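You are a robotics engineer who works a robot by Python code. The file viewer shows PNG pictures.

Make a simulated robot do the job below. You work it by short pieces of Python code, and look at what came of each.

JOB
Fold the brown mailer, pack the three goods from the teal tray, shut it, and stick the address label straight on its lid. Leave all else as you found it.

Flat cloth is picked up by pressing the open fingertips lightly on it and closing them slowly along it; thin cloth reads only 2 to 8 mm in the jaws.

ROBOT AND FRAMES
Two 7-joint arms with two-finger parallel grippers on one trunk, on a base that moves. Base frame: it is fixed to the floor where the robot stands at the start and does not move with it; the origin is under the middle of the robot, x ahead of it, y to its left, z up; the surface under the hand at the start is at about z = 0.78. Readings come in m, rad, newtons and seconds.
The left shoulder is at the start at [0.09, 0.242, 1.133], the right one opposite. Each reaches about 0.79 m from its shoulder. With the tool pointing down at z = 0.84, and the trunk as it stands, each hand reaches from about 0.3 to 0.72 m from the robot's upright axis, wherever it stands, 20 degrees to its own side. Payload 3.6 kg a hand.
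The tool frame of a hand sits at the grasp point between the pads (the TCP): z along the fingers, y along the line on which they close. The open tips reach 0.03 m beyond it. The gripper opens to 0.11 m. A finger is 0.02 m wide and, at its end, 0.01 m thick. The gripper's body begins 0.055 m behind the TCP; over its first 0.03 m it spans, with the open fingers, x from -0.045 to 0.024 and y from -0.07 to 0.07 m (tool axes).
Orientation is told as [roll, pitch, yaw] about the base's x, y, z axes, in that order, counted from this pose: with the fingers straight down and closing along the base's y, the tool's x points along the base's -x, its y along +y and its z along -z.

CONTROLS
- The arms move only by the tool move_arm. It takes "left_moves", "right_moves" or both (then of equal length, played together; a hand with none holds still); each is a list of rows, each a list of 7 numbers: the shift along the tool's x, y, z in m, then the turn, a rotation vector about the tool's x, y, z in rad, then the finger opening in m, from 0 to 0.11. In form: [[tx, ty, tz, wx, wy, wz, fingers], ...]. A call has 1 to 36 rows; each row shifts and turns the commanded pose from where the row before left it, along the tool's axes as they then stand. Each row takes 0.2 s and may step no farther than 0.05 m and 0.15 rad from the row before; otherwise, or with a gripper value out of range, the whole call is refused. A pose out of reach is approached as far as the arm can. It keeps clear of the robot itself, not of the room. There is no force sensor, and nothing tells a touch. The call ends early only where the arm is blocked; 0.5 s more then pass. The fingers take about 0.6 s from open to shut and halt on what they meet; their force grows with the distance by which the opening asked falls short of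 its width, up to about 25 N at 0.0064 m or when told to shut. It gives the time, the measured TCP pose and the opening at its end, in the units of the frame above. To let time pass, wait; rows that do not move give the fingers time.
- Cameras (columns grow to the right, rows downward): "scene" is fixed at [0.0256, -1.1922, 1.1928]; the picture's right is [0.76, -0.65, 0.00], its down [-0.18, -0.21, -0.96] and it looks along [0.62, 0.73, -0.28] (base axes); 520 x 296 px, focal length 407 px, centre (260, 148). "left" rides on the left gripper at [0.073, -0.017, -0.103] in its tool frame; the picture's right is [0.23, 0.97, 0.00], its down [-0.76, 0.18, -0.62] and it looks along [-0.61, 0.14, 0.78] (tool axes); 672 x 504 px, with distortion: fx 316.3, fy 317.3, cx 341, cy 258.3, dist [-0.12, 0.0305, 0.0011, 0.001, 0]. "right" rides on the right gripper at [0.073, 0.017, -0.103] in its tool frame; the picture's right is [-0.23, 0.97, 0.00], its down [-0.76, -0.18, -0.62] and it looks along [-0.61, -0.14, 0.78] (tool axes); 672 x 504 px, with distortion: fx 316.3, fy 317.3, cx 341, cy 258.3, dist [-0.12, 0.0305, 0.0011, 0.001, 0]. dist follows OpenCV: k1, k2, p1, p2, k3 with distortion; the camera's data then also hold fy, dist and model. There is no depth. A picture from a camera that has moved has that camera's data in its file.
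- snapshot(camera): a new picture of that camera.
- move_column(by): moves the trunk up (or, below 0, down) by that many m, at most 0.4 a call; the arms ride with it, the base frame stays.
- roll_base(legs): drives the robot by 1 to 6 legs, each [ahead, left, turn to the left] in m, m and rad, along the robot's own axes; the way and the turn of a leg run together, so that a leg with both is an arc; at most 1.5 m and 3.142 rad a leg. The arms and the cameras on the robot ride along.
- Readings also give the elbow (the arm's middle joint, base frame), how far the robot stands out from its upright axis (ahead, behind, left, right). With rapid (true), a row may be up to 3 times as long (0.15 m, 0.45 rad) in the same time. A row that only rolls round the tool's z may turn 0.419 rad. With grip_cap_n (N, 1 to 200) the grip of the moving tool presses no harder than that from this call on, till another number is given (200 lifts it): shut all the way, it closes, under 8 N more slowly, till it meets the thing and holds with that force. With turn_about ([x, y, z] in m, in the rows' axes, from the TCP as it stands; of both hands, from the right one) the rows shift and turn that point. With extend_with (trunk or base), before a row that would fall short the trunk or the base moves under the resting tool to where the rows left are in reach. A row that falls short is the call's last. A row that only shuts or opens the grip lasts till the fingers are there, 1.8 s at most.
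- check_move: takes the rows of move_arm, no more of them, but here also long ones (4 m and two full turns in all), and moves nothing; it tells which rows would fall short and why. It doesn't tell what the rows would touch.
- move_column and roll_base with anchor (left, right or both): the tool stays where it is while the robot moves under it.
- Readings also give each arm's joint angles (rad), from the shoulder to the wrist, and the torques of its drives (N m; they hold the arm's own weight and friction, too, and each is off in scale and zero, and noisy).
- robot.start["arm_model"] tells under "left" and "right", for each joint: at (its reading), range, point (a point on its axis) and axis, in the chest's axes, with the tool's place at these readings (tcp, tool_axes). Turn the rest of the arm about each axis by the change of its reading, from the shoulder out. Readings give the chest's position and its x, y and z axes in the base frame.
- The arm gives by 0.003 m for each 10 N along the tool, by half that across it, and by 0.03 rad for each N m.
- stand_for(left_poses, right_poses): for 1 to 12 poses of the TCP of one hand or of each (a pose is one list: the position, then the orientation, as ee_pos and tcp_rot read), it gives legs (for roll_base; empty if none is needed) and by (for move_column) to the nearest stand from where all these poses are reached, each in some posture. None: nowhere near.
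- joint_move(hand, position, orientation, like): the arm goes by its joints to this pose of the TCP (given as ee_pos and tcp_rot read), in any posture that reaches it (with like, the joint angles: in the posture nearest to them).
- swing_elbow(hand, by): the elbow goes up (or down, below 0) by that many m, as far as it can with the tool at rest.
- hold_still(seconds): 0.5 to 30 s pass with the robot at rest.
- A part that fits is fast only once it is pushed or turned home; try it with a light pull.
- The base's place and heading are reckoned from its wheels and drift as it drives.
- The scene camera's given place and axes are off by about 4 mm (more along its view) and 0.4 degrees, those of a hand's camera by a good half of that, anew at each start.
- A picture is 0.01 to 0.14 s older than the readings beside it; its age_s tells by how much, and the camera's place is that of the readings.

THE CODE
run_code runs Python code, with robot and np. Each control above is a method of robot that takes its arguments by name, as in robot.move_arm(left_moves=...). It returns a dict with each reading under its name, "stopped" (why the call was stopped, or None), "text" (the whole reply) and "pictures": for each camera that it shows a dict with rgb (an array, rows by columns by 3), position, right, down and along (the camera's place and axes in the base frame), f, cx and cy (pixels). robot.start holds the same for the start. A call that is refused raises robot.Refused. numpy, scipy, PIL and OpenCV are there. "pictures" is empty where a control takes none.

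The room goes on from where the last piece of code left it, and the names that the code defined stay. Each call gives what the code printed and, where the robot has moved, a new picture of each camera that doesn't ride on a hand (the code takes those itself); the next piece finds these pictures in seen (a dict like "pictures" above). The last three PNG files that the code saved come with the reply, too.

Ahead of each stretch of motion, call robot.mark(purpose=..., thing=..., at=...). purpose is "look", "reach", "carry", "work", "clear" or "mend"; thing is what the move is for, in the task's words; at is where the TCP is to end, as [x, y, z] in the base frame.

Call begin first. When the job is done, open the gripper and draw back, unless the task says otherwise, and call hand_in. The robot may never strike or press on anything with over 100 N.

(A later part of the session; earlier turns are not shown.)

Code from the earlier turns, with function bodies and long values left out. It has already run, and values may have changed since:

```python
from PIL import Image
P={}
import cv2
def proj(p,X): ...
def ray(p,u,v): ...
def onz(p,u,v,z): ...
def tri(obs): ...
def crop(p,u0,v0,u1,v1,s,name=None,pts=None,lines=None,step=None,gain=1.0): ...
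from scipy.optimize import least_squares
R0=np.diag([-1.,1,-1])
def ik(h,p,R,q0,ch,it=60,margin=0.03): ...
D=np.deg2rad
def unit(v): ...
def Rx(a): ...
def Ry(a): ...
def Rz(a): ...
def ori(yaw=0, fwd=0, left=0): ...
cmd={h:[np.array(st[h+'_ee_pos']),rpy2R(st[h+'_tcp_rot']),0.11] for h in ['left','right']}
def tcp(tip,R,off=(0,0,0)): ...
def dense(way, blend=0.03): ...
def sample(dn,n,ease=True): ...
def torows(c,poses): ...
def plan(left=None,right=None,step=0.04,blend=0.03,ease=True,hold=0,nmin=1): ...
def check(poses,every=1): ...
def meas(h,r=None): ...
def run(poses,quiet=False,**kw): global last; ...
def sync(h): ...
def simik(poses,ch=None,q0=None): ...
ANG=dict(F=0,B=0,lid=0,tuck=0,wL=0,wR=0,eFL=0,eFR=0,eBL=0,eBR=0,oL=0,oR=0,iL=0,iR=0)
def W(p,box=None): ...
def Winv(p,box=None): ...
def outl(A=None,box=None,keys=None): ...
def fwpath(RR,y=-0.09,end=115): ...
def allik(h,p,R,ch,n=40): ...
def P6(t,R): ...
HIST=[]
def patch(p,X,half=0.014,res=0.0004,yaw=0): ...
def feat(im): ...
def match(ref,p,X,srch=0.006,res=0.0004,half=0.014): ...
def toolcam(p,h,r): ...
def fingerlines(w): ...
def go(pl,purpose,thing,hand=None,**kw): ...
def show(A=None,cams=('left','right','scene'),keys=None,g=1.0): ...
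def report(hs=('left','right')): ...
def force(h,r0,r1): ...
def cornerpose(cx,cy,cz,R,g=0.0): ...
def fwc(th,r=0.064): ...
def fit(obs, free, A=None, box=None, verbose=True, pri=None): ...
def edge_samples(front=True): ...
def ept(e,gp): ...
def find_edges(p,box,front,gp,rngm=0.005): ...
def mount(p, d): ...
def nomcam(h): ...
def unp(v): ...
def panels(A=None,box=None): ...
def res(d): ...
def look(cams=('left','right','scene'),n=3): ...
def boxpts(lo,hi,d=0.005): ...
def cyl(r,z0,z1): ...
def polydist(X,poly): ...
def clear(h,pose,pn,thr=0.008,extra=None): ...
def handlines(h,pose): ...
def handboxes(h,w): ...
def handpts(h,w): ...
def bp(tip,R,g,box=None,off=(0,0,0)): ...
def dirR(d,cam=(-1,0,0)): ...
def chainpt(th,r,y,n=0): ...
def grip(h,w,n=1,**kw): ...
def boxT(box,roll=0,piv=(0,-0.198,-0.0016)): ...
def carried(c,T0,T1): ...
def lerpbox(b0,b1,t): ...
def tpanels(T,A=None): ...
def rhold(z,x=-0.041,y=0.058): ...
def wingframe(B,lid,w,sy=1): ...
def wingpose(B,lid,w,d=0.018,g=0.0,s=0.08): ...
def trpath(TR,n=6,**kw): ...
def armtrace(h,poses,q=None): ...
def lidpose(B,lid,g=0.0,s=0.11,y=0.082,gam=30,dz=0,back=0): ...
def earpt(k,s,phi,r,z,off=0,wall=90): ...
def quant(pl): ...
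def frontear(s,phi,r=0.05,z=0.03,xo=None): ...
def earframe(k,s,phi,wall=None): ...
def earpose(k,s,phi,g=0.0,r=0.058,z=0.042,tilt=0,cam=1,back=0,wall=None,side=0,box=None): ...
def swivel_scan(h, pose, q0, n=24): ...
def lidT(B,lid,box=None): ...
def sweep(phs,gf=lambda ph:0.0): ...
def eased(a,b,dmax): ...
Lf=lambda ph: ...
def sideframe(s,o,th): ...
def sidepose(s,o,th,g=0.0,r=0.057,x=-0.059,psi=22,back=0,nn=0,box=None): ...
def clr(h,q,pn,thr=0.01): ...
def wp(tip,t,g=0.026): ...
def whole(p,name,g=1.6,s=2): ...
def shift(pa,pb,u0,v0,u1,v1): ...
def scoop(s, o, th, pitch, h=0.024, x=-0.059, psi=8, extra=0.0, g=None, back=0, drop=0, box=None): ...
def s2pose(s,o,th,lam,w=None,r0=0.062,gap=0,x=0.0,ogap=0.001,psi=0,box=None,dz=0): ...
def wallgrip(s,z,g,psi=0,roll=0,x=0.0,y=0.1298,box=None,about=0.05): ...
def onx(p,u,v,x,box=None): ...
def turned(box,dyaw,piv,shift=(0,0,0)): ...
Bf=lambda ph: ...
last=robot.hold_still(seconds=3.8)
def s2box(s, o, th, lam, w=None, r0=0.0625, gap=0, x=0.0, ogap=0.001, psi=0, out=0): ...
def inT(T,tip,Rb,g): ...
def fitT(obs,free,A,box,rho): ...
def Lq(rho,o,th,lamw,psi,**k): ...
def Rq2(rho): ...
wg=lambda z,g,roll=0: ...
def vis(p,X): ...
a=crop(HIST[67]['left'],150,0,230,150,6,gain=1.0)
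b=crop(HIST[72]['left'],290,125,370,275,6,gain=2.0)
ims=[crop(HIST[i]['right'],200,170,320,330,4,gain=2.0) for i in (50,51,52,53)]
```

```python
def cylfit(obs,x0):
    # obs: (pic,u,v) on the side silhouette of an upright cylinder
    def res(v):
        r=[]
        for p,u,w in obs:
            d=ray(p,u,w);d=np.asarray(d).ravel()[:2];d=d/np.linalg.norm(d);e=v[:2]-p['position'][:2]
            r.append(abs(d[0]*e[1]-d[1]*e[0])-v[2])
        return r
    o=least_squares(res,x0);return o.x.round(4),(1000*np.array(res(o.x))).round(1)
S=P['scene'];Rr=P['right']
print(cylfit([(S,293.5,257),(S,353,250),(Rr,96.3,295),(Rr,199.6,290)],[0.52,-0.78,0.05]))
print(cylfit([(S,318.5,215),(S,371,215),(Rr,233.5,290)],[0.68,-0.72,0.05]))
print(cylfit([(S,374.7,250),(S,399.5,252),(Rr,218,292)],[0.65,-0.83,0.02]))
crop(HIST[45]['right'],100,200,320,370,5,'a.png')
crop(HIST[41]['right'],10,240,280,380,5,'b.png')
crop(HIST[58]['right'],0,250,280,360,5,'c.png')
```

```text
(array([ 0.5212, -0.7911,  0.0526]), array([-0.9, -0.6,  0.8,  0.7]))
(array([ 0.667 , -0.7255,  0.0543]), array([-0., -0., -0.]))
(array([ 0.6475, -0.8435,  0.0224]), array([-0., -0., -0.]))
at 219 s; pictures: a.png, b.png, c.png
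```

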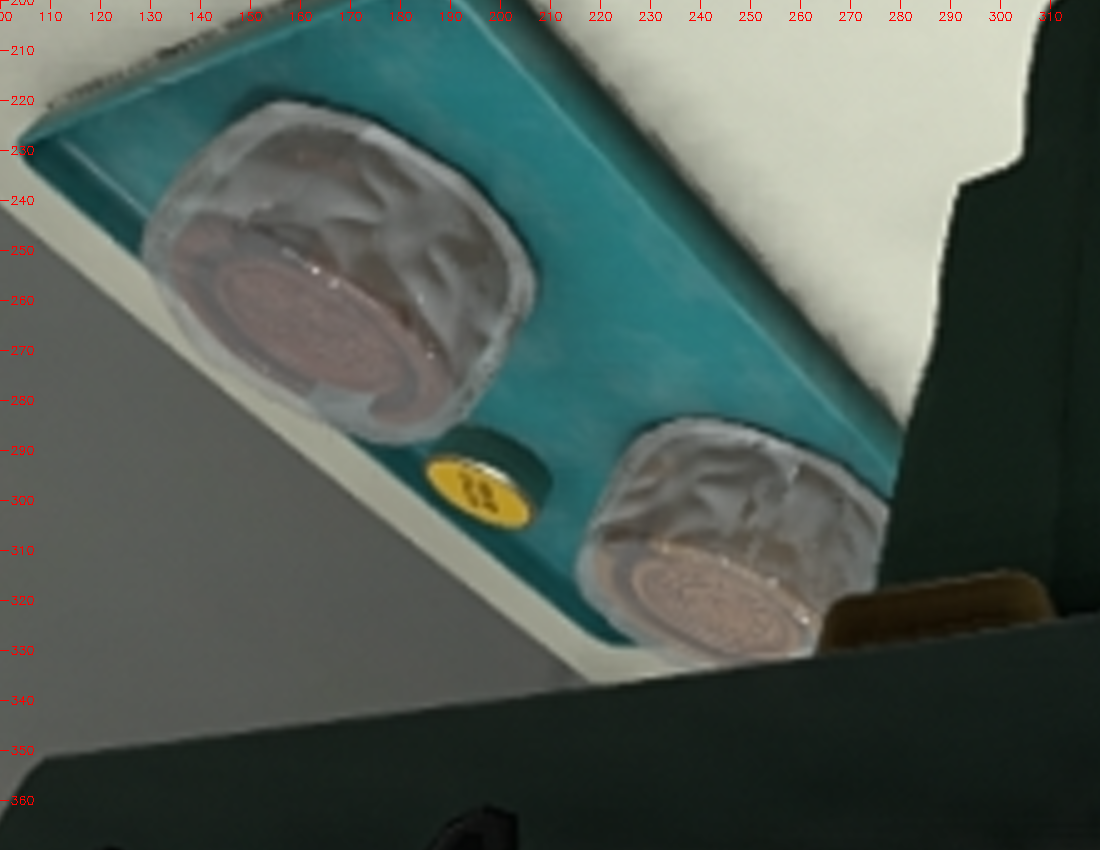

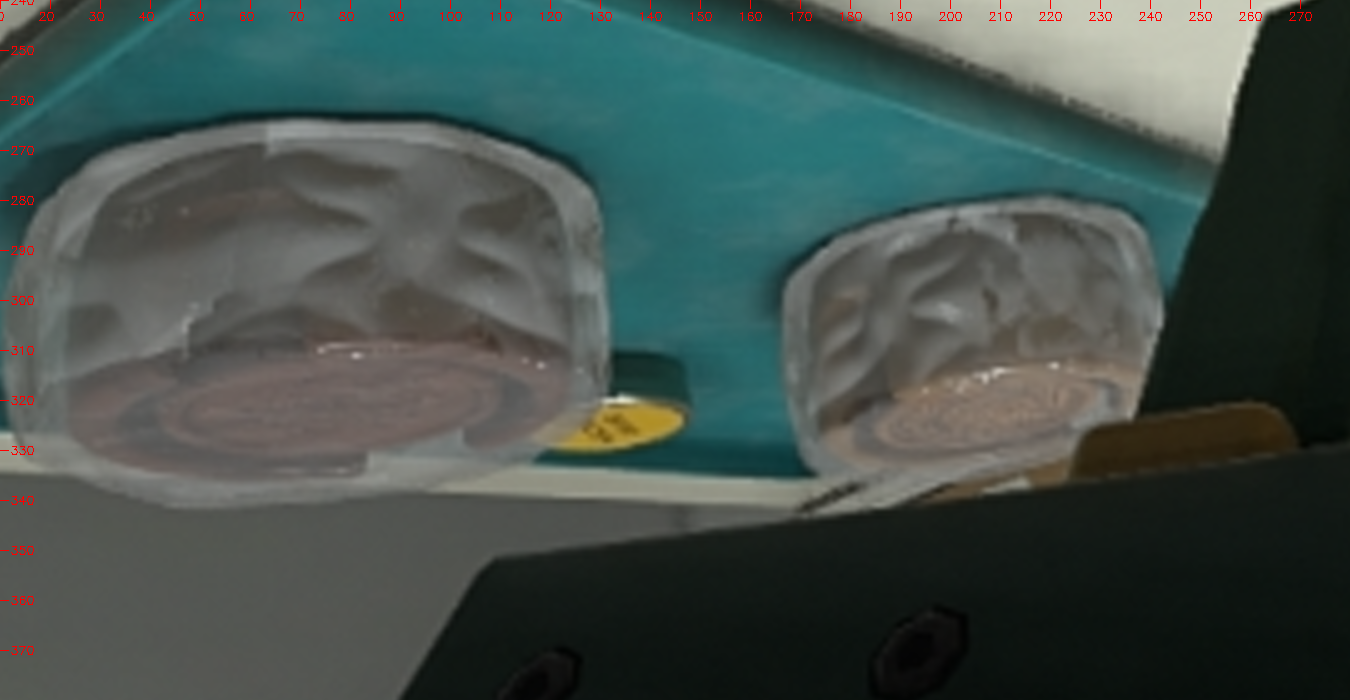

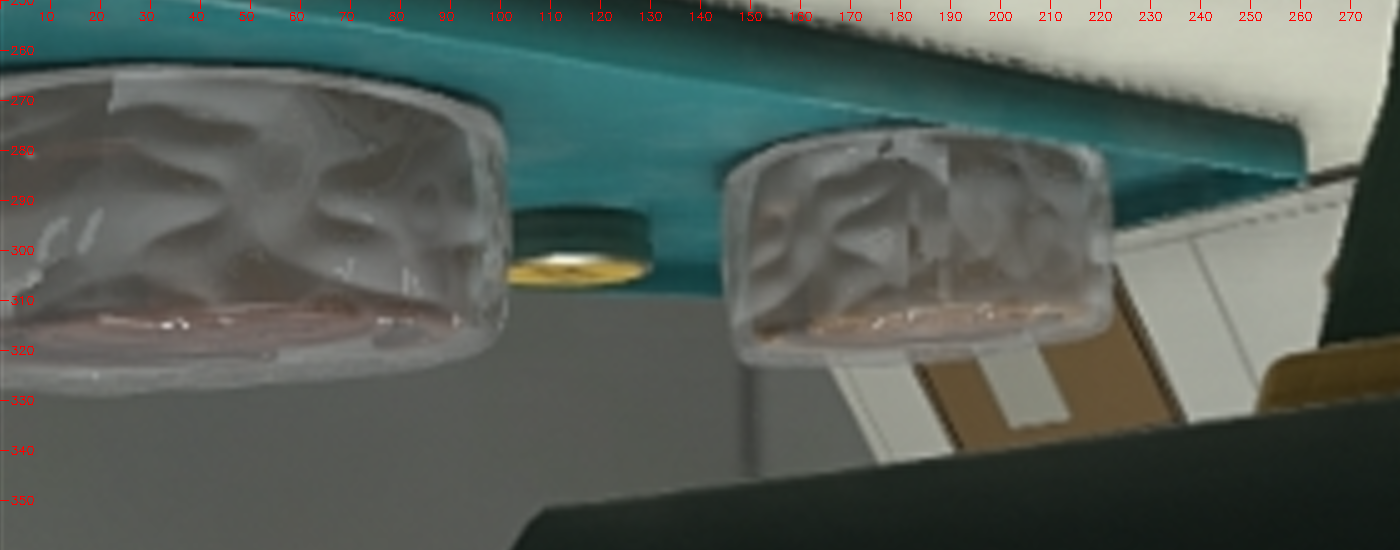

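```python
def barrel(c,R,z0,z1,e=0.008,bul=0.002,n=48):
    pts=[]
    for t in np.linspace(0,1,13):
        z=z0+e+(z1-z0-2*e)*t;pts.append((R-bul*(2*t-1)**2,z))
    for a in np.linspace(0,np.pi/2,5)[1:]:
        pts.append((R-bul-e+e*np.cos(a),z0+e-e*np.sin(a)));pts.append((R-bul-e+e*np.cos(a),z1-e+e*np.sin(a)))
    th=np.linspace(0,2*np.pi,n,endpoint=False)
    return np.array([[c[0]+r*np.cos(a),c[1]+r*np.sin(a),z] for r,z in pts for a in th])
def hull(p,X):
    return cv2.convexHull(proj(p,X).astype(np.float32))
def silfit(obs,x0,free,e=0.008,bul=0.002):
    x0=np.array(x0,float)
    def mk(v):
        x=x0.copy();x[free]+=v/1000;return x
    def res(v):
        x=mk(v);X=barrel(x[:2],x[2],x[3],x[4],e,bul);r=[]
        for p,uv in obs:
            H=hull(p,X)
            r+=[cv2.pointPolygonTest(H,(float(u),float(w)),True) for u,w in uv]
        return np.array(r)
    o=least_squares(res,np.zeros(len(free)),diff_step=None,jac=lambda v:np.array([(res(v+0.3*d)-res(v-0.3*d))/0.6 for d in np.eye(len(v))]).T)
    print(mk(o.x).round(4),'rms',np.sqrt(np.mean(res(o.x)**2)).round(2));return mk(o.x)
h45=HIST[45]['right'];h41=HIST[41]['right'];h58=HIST[58]['right']
A_obs=[(h45,[(128,250),(135,236),(145,226),(157,220),(175,225),(192,235),(207.5,256),(203,269),(194,282),(180,288.5),(165,285),(150,276),(135,263)]),
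 (h41,[(11,305),(14,285),(30,272),(65,264),(100,265),(125,274),(131,290),(132,312),(125,328),(90,338),(55,341.5),(25,336)]),
 (Rr,[(96.3,295),(100,275),(115,264),(150,260.3),(180,263),(197,272),(199.6,290),(198,310),(170,318),(135,321.5),(105,318)])]
GA=silfit(A_obs,[0.521,-0.791,0.0526,0.785,0.85],[0,1,2,3,4])
GAs=silfit([(S,[(293.5,257),(297,237),(305,230.5),(320,228.5),(340,232),(351,241),(353,252),(350,271),(340,280),(326,282.5),(308,280),(296,269)])],[0.521,-0.791,0.0526,GA[3],0.85],[0,1,2,4])
B_obs=[(h45,[(215.5,314),(221,298),(229,287),(241,283.3),(260,289),(275,299),(222,325),(235,332)]),
 (h41,[(166.5,305),(170,292),(190,283),(215,279),(237,283),(242,298),(169,325),(174,335)]),
 (h58,[(144.5,295),(146,284),(160,278),(185,275.3),(210,277.5),(221,283),(222.5,300),(220,316),(200,321.5),(170,323),(150,321)])]
GB=silfit(B_obs,[0.667,-0.7255,0.0526,0.785,0.85],[0,1,2,3,4])
GBs=silfit([(S,[(318.5,215),(322,205),(332,200),(355,201),(368,208),(371,217),(368,233),(355,240.3),(322,229)])],[0.667,-0.7255,0.0526,GB[3],0.85],[0,1,2,4])
print(tri([(S,387.5,247),(h45,195.8,298.2),(h41,132,324.7),(h58,113,304)]))
from scipy.spatial.transform import Rotation as Rot
def rpy(R): return Rot.from_matrix(R@R0.T).as_euler('xyz')
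print(rpy(cmd['right'][1]),last['right_tcp_rot'])
def PP(tip,yaw,lean):
    R=Rz(yaw)@ori(0,lean);return [float(x) for x in list(tcp(tip,R))+list(rpy(R))]
for lean in (15,22,28):
  poses=[PP([0.6475,-0.8435,0.79],-26,lean),PP([0.667,-0.7255,0.805],-16,lean),PP([0.521,-0.791,0.805],-27,lean),PP(W([0.045,0,0.005]),-12,lean)]
  r=robot.stand_for(right_poses=poses);print(lean,r['text'] if r else r)
```

```text
[ 0.5202 -0.7888  0.0536  0.7852  0.8364] rms 0.97
[ 0.5198 -0.7926  0.0522  0.7852  0.8417] rms 0.34
[ 0.6653 -0.7277  0.0518  0.7828  0.836 ] rms 0.91
[ 0.6717 -0.7236  0.0547  0.7828  0.8332] rms 0.44
(array([ 0.64810458, -0.84314791,  0.7995825 ]), [array([-0.2,  1. ]), array([ 0.1, -0.5]), array([0. , 1.3]), array([1. , 0.4])])
[-2.77555756e-17 -6.63225116e-01 -2.37113226e-01] [-0.001, -0.667, -0.243]
15 legs: [[0.15, -0.075, 0.0]]
by: 0.0
22 legs: [[0.15, 0.0, 0.0]]
by: 0.0
28 legs: [[0.075, 0.0, 0.0]]
by: -0.1
at 219 s; pictures: scene
```

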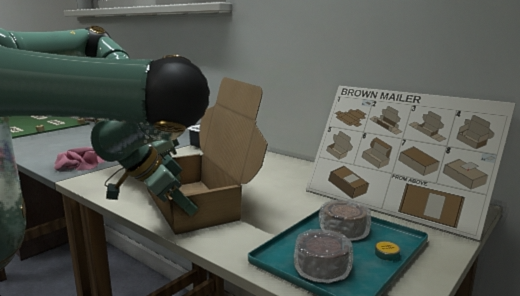

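```python
print(robot.start['stands out'], robot.start['chest position'],robot.start['chest axes'])
print([k for k in robot.start.keys()])
# which old pictures see the floor in front of the base?
X=[[0.3,-0.35,0.15],[0.35,-0.6,0.1],[0.3,-0.1,0.1]]
for i,H in enumerate(HIST):
    for c,p in H.items():
        if c=='scene': continue
        v=[vis(p,x) for x in X]
        if v[0][0] and v[0][1][1]<300 and p['position'][0]<0.33: print(i,c,p['position'].round(2),[x[1].astype(int).tolist() for x in v])
crop(S,0,100,300,296,5,'a.png',gain=1.8)
```

```text
[0.539, 0.27, 0.448, 0.57] [0.0707, 0.0007, 1.1371] [[0.9805, 0.0, -0.1965], [0.0, 1.0, 0.0001], [0.1965, -0.0001, 0.9805]]
['stopped', 'text', 'time_s', 'left_ee_pos', 'left_tcp_rot', 'left_gripper_width', 'left_joint angles', 'left_joint torques', 'left_elbow', 'right_ee_pos', 'right_tcp_rot', 'right_gripper_width', 'right_joint angles', 'right_joint torques', 'right_elbow', 'trunk travel left (down, up)', 'robot x, y, heading', 'stands out', 'chest position', 'chest axes', 'pictures', 'arm_model']
1 right [ 0.24 -0.44  1.06] [[381, 39], [293, 83], [475, 13]]
27 right [ 0.31 -0.57  0.95] [[368, 124], [320, 16], [384, 201]]
32 right [ 0.33 -0.58  1.02] [[377, 113], [331, 14], [394, 187]]
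33 right [ 0.32 -0.58  0.95] [[417, 117], [374, 6], [428, 197]]
42 right [ 0.26 -0.7   0.91] [[194, 13], [97, 97], [269, -24]]
43 right [ 0.27 -0.66  0.87] [[182, 13], [78, 103], [265, -26]]
44 right [ 0.27 -0.64  0.97] [[155, 25], [59, 108], [235, -14]]
46 right [ 0.27 -0.61  0.99] [[175, 16], [83, 95], [256, -22]]
at 219 s; pictures: a.png
```

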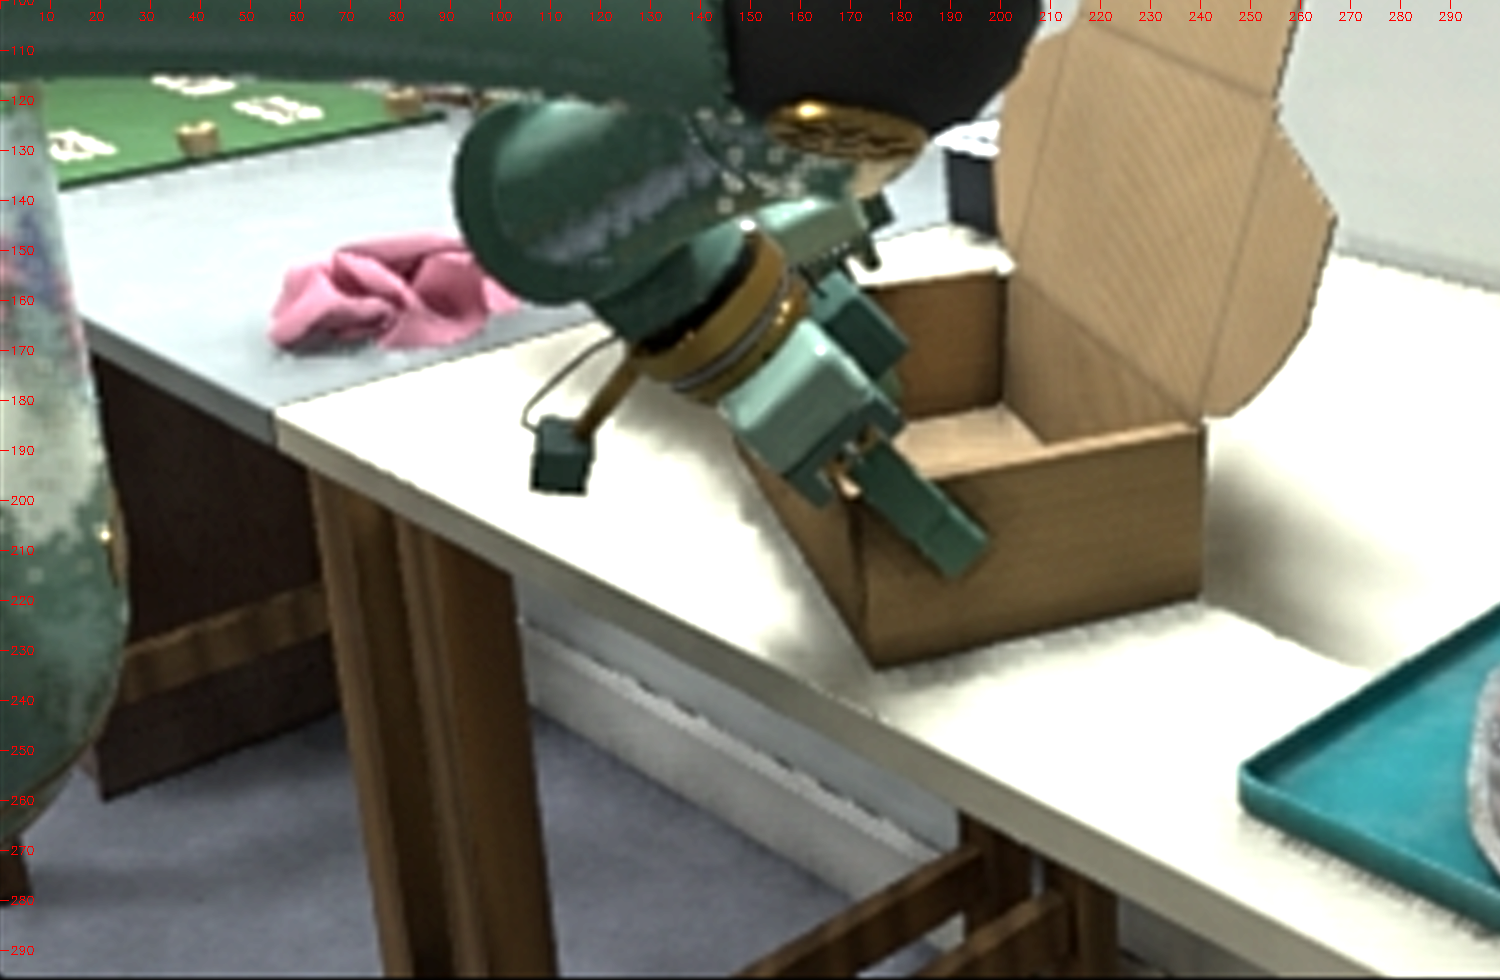

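```python
def grid(z,xs,ys):
    return [[[x,ys[0],z],[x,ys[-1],z]] for x in xs]+[[[xs[0],y,z],[xs[-1],y,z]] for y in ys]
gl=grid(0.0,np.arange(0,0.61,0.1),np.arange(-0.7,0.01,0.1))
crop(HIST[1]['right'],0,0,672,350,2,'a.png',gain=1.8)
crop(HIST[27]['right'],0,0,672,350,2,'b.png',gain=1.8)
crop(HIST[44]['right'],0,0,672,350,2,'c.png',gain=1.8)
for i,H in enumerate(HIST):
    for c,p in H.items():
        if c=='scene': continue
        v=vis(p,[0.15,-0.33,0.25])
        if v[0] and v[1][1]<300 and v[2]>0.4 and p['position'][0]<0.5: print(i,c,p['position'].round(2),v[1])
```

```text
16 right [ 0.41 -0.35  0.94] [481.  34.]
19 right [ 0.34 -0.33  0.92] [441.   2.]
20 right [ 0.34 -0.33  0.91] [443.   2.]
21 right [ 0.34 -0.33  0.91] [443.   2.]
23 right [ 0.34 -0.33  0.92] [442.   2.]
24 right [ 0.34 -0.33  0.91] [443.   3.]
25 right [ 0.34 -0.33  0.92] [442.   2.]
27 right [ 0.31 -0.57  0.95] [440. 128.]
28 right [ 0.36 -0.49  0.95] [463.  85.]
29 right [ 0.36 -0.49  0.95] [462.  85.]
30 right [ 0.36 -0.49  0.95] [462.  85.]
31 right [ 0.36 -0.49  0.95] [462.  85.]
32 right [ 0.33 -0.58  1.02] [445. 115.]
33 right [ 0.32 -0.58  0.95] [492. 125.]
34 right [ 0.46 -0.51  0.97] [360. 228.]
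35 right [ 0.42 -0.35  0.97] [214. 152.]
36 right [ 0.47 -0.49  0.97] [333. 229.]
58 left [ 0.37 -0.06  1.01] [183. 126.]
60 left [ 0.46 -0.29  0.96] [492. 137.]
at 219 s; pictures: a.png, b.png, c.png
```

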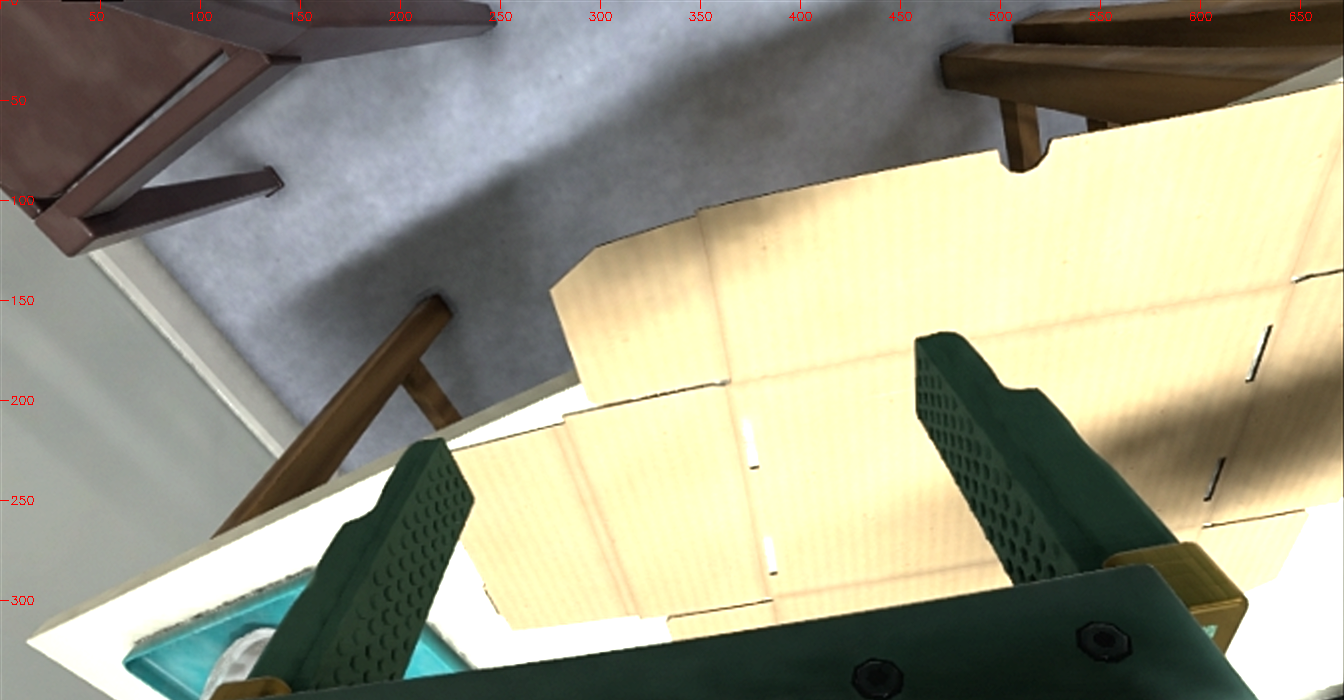

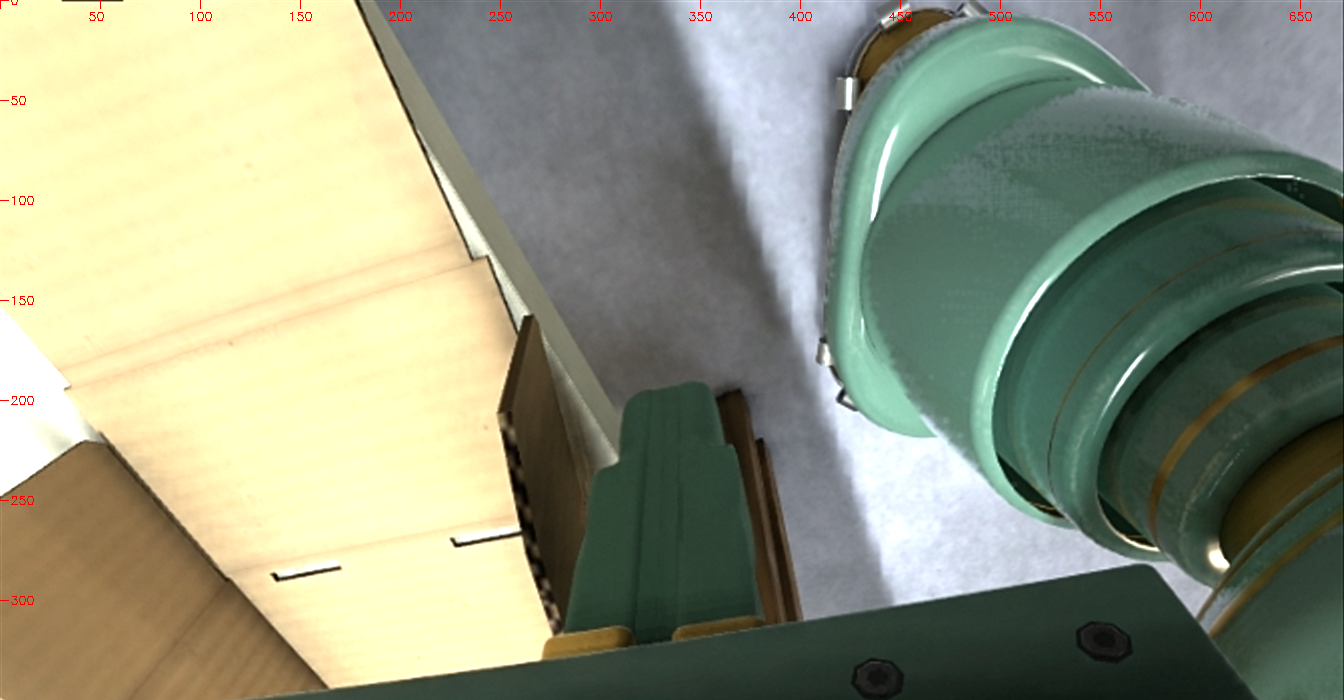

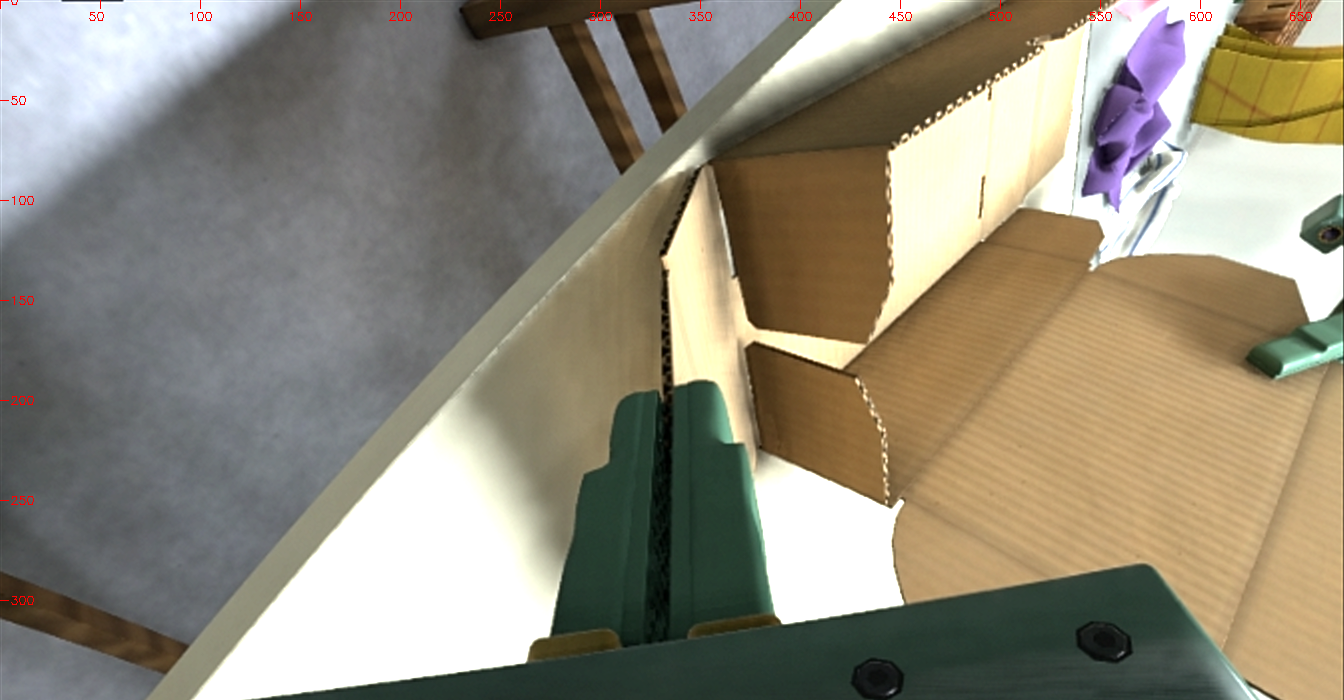

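```python
p1=HIST[1]['right'];p27=HIST[27]['right'];p44=HIST[44]['right']
print('left table leg',onz(p1,470,27,0),onz(p1,472,44,0),onz(p27,360,197,0),onz(p27,371,195,0))
print('right table leg',onz(p1,218,147,0),onz(p1,226,157,0))
print('chair feet',onz(p1,246,2,0),onz(p1,246,15,0),onz(p1,140,92,0))
for z in (0.1,0.15):
  print('base outline',z,[np.round(onz(p27,u,v,z),3).ravel()[:2].tolist() for u,v in ((418,45),(437,8),(460,3),(487,3),(408,176),(419,203),(412,130))])
# trunk front in the scene picture
for u,v in ((25,215),(20,180),(10,130)):
    d=np.asarray(ray(S,u,v)).ravel();t=(-0.30-S['position'][1])/d[1];print('trunk front',(S['position']+t*d).round(3))
crop(HIST[34]['right'],0,0,672,400,2,'a.png',gain=1.5)
crop(HIST[58]['left'],0,0,672,400,2,'b.png',gain=1.5)
crop(HIST[33]['right'],0,0,672,400,2,'c.png',gain=1.5)
```

```text
left table leg [ 0.33654239 -0.08104801  0.        ] [ 0.38170262 -0.07735616  0.        ] [ 0.37455036 -0.08030098  0.        ] [ 0.33743728 -0.07806712  0.        ]
right table leg [ 0.48036047 -0.93292442  0.        ] [ 0.52089039 -0.92174467  0.        ]
chair feet [ 1.24418549e-01 -6.74714766e-01 -2.22044605e-16] [ 0.15311138 -0.68671116  0.        ] [ 0.24106363 -1.09817741  0.        ]
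base outline 0.1 [[0.145, -0.486], [0.093, -0.55], [0.042, -0.548], [-0.018, -0.535], [0.218, -0.163], [0.198, -0.067], [0.189, -0.291]]
base outline 0.15 [[0.155, -0.492], [0.106, -0.552], [0.058, -0.55], [0.002, -0.537], [0.224, -0.187], [0.205, -0.097], [0.196, -0.308]]
trunk front [ 0.151 -0.3    0.824]
trunk front [ 0.153 -0.3    0.901]
trunk front [ 0.151 -0.3    1.006]
at 219 s; pictures: a.png, b.png, c.png
```

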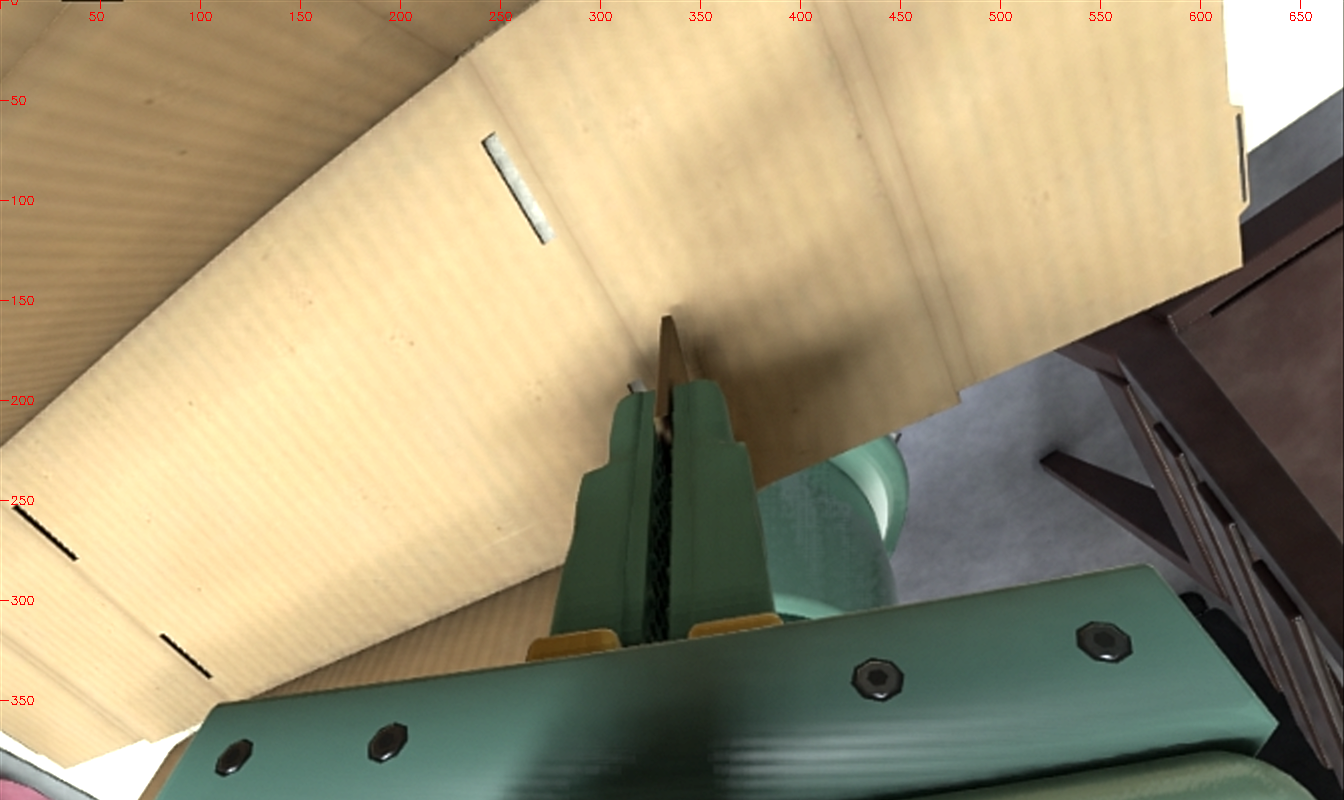

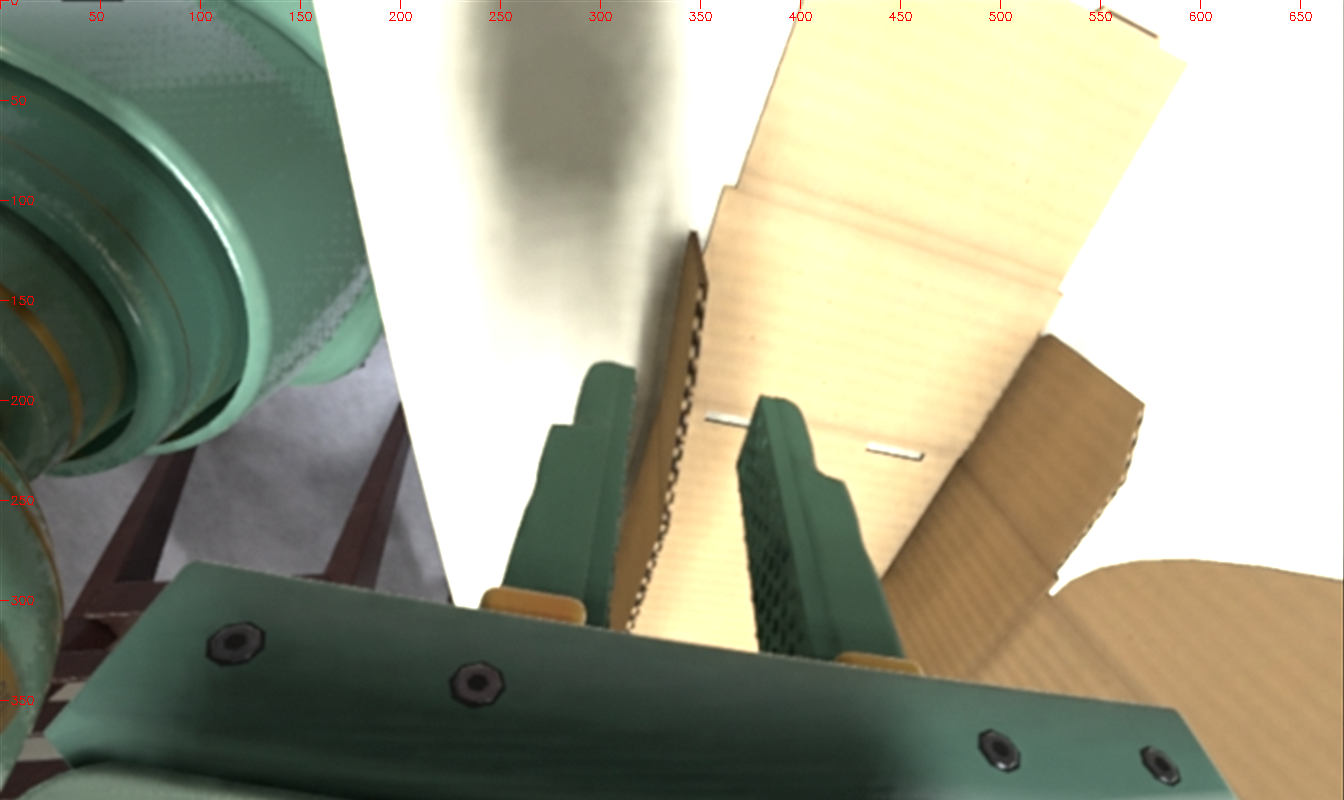

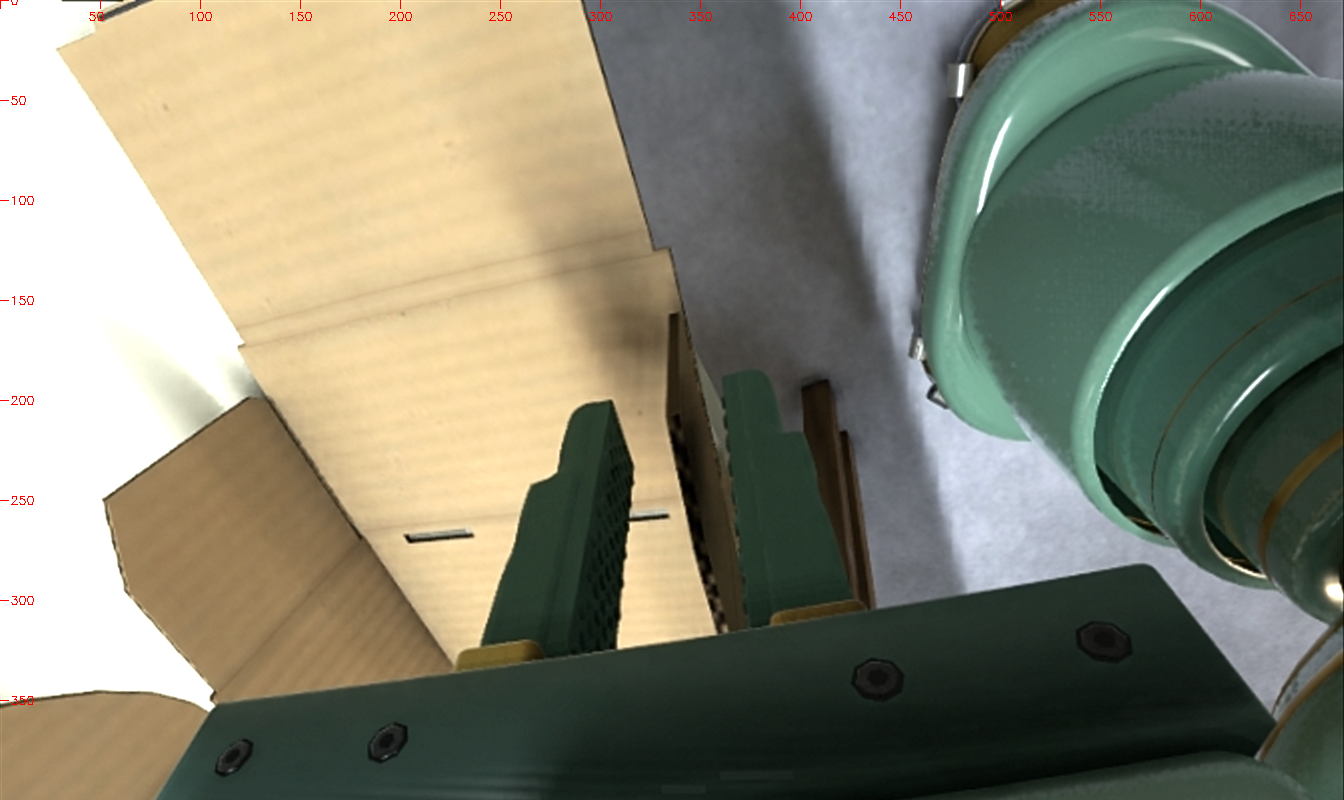

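```python
def TP(tip,yaw,lean,g=0.06):
    R=Rz(yaw)@ori(0,lean);return (tcp(tip,R),R,g)
from scipy.spatial.transform import Rotation as Rot
def longrow(a,b):
    return list(a[1].T@(b[0]-a[0]))+list(Rot.from_matrix(a[1].T@b[1]).as_rotvec())+[b[2]]
up=(cmd['right'][0]+[0,0,0.12],cmd['right'][1],0.05)
for lean in (20,25,30,35,40):
    b=TP([0.6478,-0.8433,0.79],-26,lean)
    r=robot.check_move(right_moves=[[float(x) for x in longrow(cmd['right'],up)],[float(x) for x in longrow(up,b)]])
    print(lean,r['text'])
```

```text
20 right hand would fall short: row 2 (row 2: the arm is stretched; short by 0.021 m and 0.017 rad; the last pose is in reach with the trunk moved by -0.15 m; with extend_with the robot looks for a place from which the rows are in reach)
25 right hand would fall short: row 2 (row 2: the arm is stretched; short by 0.004 m and 0.0 rad; the last pose is in reach with the trunk moved by -0.1 m; with extend_with the robot looks for a place from which the rows are in reach)
30 every row is in reach
35 every row is in reach
40 every row is in reach
at 219 s; pictures: scene
```

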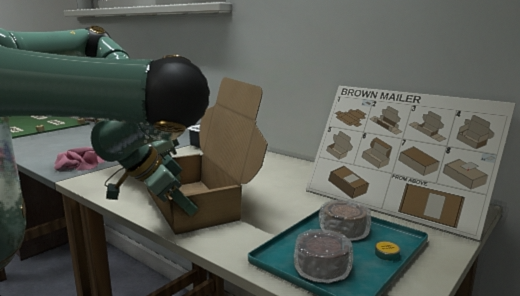

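```python
for u,v in ((248,254.5),(426,234),(376,292),(330,204),(328,293)):
    print((u,v),onz(S,u,v,0.800).round(3))
print('tray corner',tri([(S,248.5,254),(Rr,133,243.5)]))
for h in ('left','right'):
    print(h,[np.round(j['range'],2).tolist() for j in robot.start['arm_model'][h]['joints']] if 'joints' in robot.start['arm_model'][h] else robot.start['arm_model'][h])
def wingpose(sy,lam,w,g,s=0.095,r=0.058,gam=3,box=None,back=0.0,B=None):
    B=ANG['B'] if B is None else B
    o,u,e=wingframe(B,lam-B,w,sy);dd=np.cos(D(gam))*u+np.sin(D(gam))*e
    return bp(o+s*u+r*e+back*dd,dirR(-dd,e),g,box=box)
for h,sy in (('left',1),('right',-1)):
    print(h)
    seq=[wingpose(sy,*a,0.0) for a in ((136,98),(120,98),(100,98),(90,70),(85,35),(80,0),(76,0))]
    armtrace(h,seq)
```

```text
(248, 254.5) [ 0.432 -0.69   0.8  ]
(426, 234) [ 0.756 -0.864  0.8  ]
(376, 292) [ 0.515 -0.907  0.8  ]
(330, 204) [ 0.721 -0.643  0.8  ]
(328, 293) [ 0.456 -0.859  0.8  ]
tray corner (array([ 0.43459948, -0.68711908,  0.7980154 ]), [array([-0.1,  0.2]), array([0.4, 0.6])])
left {'at': [2.14379, 0.56741, -1.62019, 1.74358, 2.59827, -2.04971, 1.87448], 'range': [[-1.15192, 2.96706], [-0.40143, 2.56563], [-2.56563, 2.56563], [0.03491, 2.51327], [-2.86234, 2.86234], [-2.86234, 2.86234], [-3.00197, 3.00197]], 'point': [[0.0193, 0.1738, 0.0002], [0.0193, 0.2418, 0.0002], [0.0856, 0.2921, 0.043], [0.2542, 0.3849, 0.1502], [0.3091, 0.3111, 0.18], [0.3774, 0.1305, 0.2128], [0.3882, 0.1305, 0.1589]], 'axis': [[0.0, -1.0, 0.0001], [-0.5427, 0.0001, 0.8399], [-0.7084, -0.5374, -0.4576], [0.5197, 0.0416, -0.8533], [-0.3487, 0.9222, -0.1674], [-0.9088, 0.2582, 0.3278], [-0.1966, 0.0002, 0.9805]], 'slides': [False, False, False, False, False, False, False], 'tcp': [0.4148, 0.1305, 0.0265], 'tool_axes': [[-0.9805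, -0.001, -0.1966], [-0.0009, 1.0, -0.0004], [0.1966, -0.0002, -0.9805]]}
right {'at': [1.93592, 1.09938, -1.49837, 2.23158, -2.08881, 2.09771, -2.7098], 'range': [[-1.15192, 2.96706], [-0.40143, 2.56563], [-2.56563, 2.56563], [0.03491, 2.51327], [-2.86234, 2.86234], [-2.86234, 2.86234], [-3.00197, 3.00197]], 'point': [[0.0193, -0.1736, 0.0002], [0.0193, -0.2416, 0.0002], [0.059, -0.325, 0.0154], [0.1751, -0.5064, 0.0621], [0.2337, -0.4354, 0.0916], [0.307, -0.2583, 0.1316], [0.3178, -0.2583, 0.0777]], 'axis': [[0.0, -1.0, 0.0001], [0.3576, -0.0001, -0.9339], [0.4241, -0.8909, 0.1625], [-0.4168, -0.0328, 0.9084], [0.3744, 0.9044, 0.2044], [-0.2571, 0.7864, -0.5616], [0.1964, 0.0, -0.9805]], 'slides': [False, False, False, False, False, False, False], 'tcp': [0.3444, -0.2583, -0.0547], 'tool_axes': [[-0.9805, 0.0, -0.1964], [0.0, 1.0, 0.0], [0.1964, 0.0, -0.9805]]}
left
[ 1.95  0.49 -2.19  2.38  1.06 -1.8   2.84] 0.0 elb [ 0.44 -0.01  1.17] wr [ 0.33 -0.24  1.03]
[ 2.13  0.55 -2.09  2.25  1.43 -1.46  2.41] 0.0 elb [0.42 0.01 1.22] wr [ 0.39 -0.25  1.1 ]
[ 2.2   0.51 -2.02  1.89  2.04 -1.41  1.86] 0.0 elb [0.42 0.   1.24] wr [ 0.48 -0.27  1.16]
[ 2.11  0.55 -1.92  1.66  2.3  -1.61  1.16] 0.0 elb [0.42 0.01 1.22] wr [ 0.54 -0.25  1.18]
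[ 1.99  0.55 -1.78  1.41  2.42 -1.83  0.45] 0.0 elb [0.43 0.01 1.19] wr [ 0.6  -0.23  1.18]
[ 1.87  0.38 -1.65  0.96  2.54 -2.12 -0.26] 0.0 elb [ 0.44 -0.05  1.16] wr [ 0.67 -0.23  1.17]
[ 1.86  0.28 -1.67  0.74  2.63 -2.23 -0.3 ] 0.0001 elb [ 0.45 -0.08  1.16] wr [ 0.69 -0.23  1.17]
right
[ 1.8   0.52 -2.03  2.37  1.11 -1.95  2.8 ] 0.0001 elb [ 0.28 -0.73  1.13] wr [ 0.28 -0.46  1.03]
[ 1.96  0.57 -1.9   2.24  1.48 -1.66  2.43] 0.0 elb [ 0.27 -0.74  1.18] wr [ 0.33 -0.47  1.1 ]
[ 2.04  0.54 -1.83  1.88  2.02 -1.61  1.97] 0.0002 elb [ 0.27 -0.73  1.21] wr [ 0.43 -0.49  1.16]
[ 1.98  0.57 -1.73  1.66  2.26 -1.77  1.29] 0.0 elb [ 0.27 -0.74  1.19] wr [ 0.47 -0.54  1.18]
[ 1.87  0.55 -1.6   1.42  2.38 -1.98  0.57] 0.0 elb [ 0.27 -0.73  1.16] wr [ 0.52 -0.58  1.18]
[ 1.79  0.37 -1.47  0.97  2.47 -2.24 -0.14] 0.0 elb [ 0.31 -0.69  1.14] wr [ 0.58 -0.61  1.17]
[ 1.79  0.28 -1.49  0.76  2.55 -2.33 -0.18] 0.0001 elb [ 0.32 -0.66  1.15] wr [ 0.6  -0.61  1.17]
at 219 s; pictures: none, as the robot has not moved
```

```python
ANG['lid']=-11.5
TIN=np.array([0.648,-0.8432]);FL=0.7845
def goodpose(c,ztip,yaw,lean,g,ahead=0.0,back=0.0,up=0.0):
    R=Rz(yaw)@ori(0,lean);f=Rz(yaw)@np.array([1.,0,0])
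    tip=np.array([c[0],c[1],ztip])+ahead*f-back*R[:,2]+[0,0,up]
    return (tcp(tip,R),R,g)
pR,RR,_=cmd['right'];pL,RL,_=cmd['left']
pR=pR+[-0.001,0,0.003]
r0=(pR,RR,0.022)
r1=(pR-0.04*RR[:,2]+[0,0,0.035],RR,0.024)
r2=goodpose([0.52,-0.66],0.915,-25,33,0.05)
r3=goodpose(TIN,0.791,-40,30,0.058,ahead=0.003,back=0.055,up=0.02)
l1=(pL+[0,0,0.09],RL,0.022)
l2=bp([0.045,0.19,0.22],ori(-55,5),0.035)
l3=wingpose(1,81,0,0.04,back=0.07)
sv={h:list(cmd[h]) for h in cmd}
cmd['right']=list(r0)
pl=plan(left=[l1,l2,l3],right=[r1,r2,r3],step=0.04)
cmd['right']=sv['right']
pl={'left':[tuple(cmd['left'])]*2+pl['left'],'right':[r0,r0]+pl['right']}
check(pl)
pn=panels()
for i in range(len(pl['left'])):
    print(i,clr('left',pl['left'][i],pn,0.012),clr('right',pl['right'][i],pn,0.012))
armtrace('left',pl['left'][::2]+pl['left'][-1:]);print();armtrace('right',pl['right'][::2]+pl['right'][-1:]+[goodpose(TIN,0.791,-40,30,0.058,ahead=0.003)])
```

```text
19 rows: every row is in reach
0 {'fP-eFL': 10, 'fP-eBL': 10, 'fP-oL': 6, 'fM-eFL': 10, 'fM-eBL': 10, 'fM-iL': 7, 'body-eFL': 9, 'body-oL': 8, 'body-iL': 8} {'fP-eFR': 8, 'fP-iR': 6, 'fP-F': 2, 'fM-oR': 9}
1 {'fP-eFL': 10, 'fP-eBL': 10, 'fP-oL': 6, 'fM-eFL': 10, 'fM-eBL': 10, 'fM-iL': 7, 'body-eFL': 9, 'body-oL': 8, 'body-iL': 8} {'fP-eFR': 8, 'fP-iR': 6, 'fP-F': 2, 'fM-oR': 9}
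2 {'fP-eFL': 10, 'fP-eBL': 10, 'fP-oL': 6, 'fM-eFL': 10, 'fM-eBL': 10, 'fM-iL': 7} {'fP-eFR': 8, 'fP-iR': 6, 'fP-F': 6, 'fM-oR': 9}
3 {'fP-eFL': 11, 'fP-oL': 7, 'fM-eFL': 11, 'fM-iL': 8} {'fP-eFR': 9, 'fP-iR': 7, 'fM-oR': 10}
4 {} {}
5 {} {}
6 {} {}
7 {} {}
8 {} {}
9 {} {}
10 {} {}
11 {} {}
12 {} {}
13 {} {}
14 {} {}
15 {} {}
16 {} {}
17 {} {}
18 {} {}
[ 1.89  0.52 -2.15  1.95  1.42 -1.21  1.94] 0.0 elb [0.44 0.   1.15] wr [ 0.45 -0.25  1.01]
[ 1.94  0.54 -2.14  1.97  1.48 -1.23  1.93] 0.0 elb [0.44 0.01 1.17] wr [ 0.45 -0.25  1.03]
[ 2.11  0.58 -2.1   2.02  1.71 -1.29  1.8 ] 0.0001 elb [0.42 0.02 1.21] wr [ 0.46 -0.24  1.1 ]
[ 2.15  0.63 -2.05  1.95  1.89 -1.33  1.41] 0.0 elb [0.42 0.04 1.22] wr [ 0.48 -0.23  1.13]
[ 2.17  0.65 -2.    1.85  2.07 -1.43  1.04] 0.0 elb [0.41 0.04 1.23] wr [ 0.51 -0.22  1.17]
[ 2.19  0.65 -1.95  1.73  2.24 -1.57  0.73] 0.0001 elb [0.41 0.04 1.23] wr [ 0.54 -0.21  1.2 ]
[ 2.19  0.62 -1.91  1.59  2.38 -1.72  0.44] 0.0001 elb [0.41 0.03 1.24] wr [ 0.56 -0.21  1.22]
[ 2.13  0.54 -1.85  1.35  2.51 -1.86  0.14] 0.0001 elb [0.42 0.01 1.23] wr [ 0.61 -0.21  1.23]
[ 2.07  0.42 -1.81  1.06  2.66 -2.05 -0.13] 0.0 elb [ 0.43 -0.03  1.22] wr [ 0.65 -0.22  1.24]
[ 2.04  0.31 -1.79  0.82  2.75 -2.2  -0.29] 0.0002 elb [ 0.44 -0.06  1.21] wr [ 0.67 -0.23  1.24]
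[ 2.04  0.31 -1.79  0.82  2.75 -2.2  -0.29] 0.0002 elb [ 0.44 -0.06  1.21] wr [ 0.67 -0.23  1.24]

[ 1.76  0.58 -2.09  2.29  1.07 -1.69  2.5 ] 0.0 elb [ 0.27 -0.74  1.12] wr [ 0.29 -0.48  1.  ]
[ 1.79  0.58 -2.07  2.33  1.11 -1.72  2.52] 0.0 elb [ 0.27 -0.75  1.13] wr [ 0.29 -0.48  1.02]
[ 1.91  0.62 -2.02  2.42  1.29 -1.78  2.53] 0.0001 elb [ 0.26 -0.75  1.16] wr [ 0.28 -0.48  1.06]
[ 1.95  0.74 -1.99  2.32  1.31 -1.64  2.31] 0.0001 elb [ 0.23 -0.78  1.17] wr [ 0.32 -0.52  1.08]
[ 1.96  0.82 -1.96  2.16  1.35 -1.52  2.1 ] 0.0001 elb [ 0.21 -0.79  1.17] wr [ 0.36 -0.56  1.09]
[ 1.96  0.84 -1.94  1.97  1.41 -1.43  1.9 ] 0.0001 elb [ 0.2  -0.8   1.17] wr [ 0.4 -0.6  1.1]
[ 1.92  0.83 -1.93  1.75  1.44 -1.34  1.76] 0.0001 elb [ 0.21 -0.8   1.16] wr [ 0.44 -0.64  1.09]
[ 1.86  0.78 -1.92  1.49  1.47 -1.25  1.61] 0.0001 elb [ 0.22 -0.79  1.15] wr [ 0.48 -0.69  1.07]
[ 1.79  0.69 -1.89  1.17  1.55 -1.17  1.42] 0.0 elb [ 0.24 -0.77  1.13] wr [ 0.52 -0.73  1.06]
[ 1.73  0.6  -1.86  0.9   1.62 -1.13  1.26] 0.0002 elb [ 0.26 -0.75  1.12] wr [ 0.54 -0.76  1.05]
[ 1.73  0.6  -1.86  0.9   1.62 -1.13  1.26] 0.0002 elb [ 0.26 -0.75  1.12] wr [ 0.54 -0.76  1.05]
[ 1.52  0.28 -1.73  0.19  1.74 -0.95  0.77] 0.0019 elb [ 0.31 -0.66  1.06] wr [ 0.56 -0.77  0.98]
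at 219 s; pictures: scene
```

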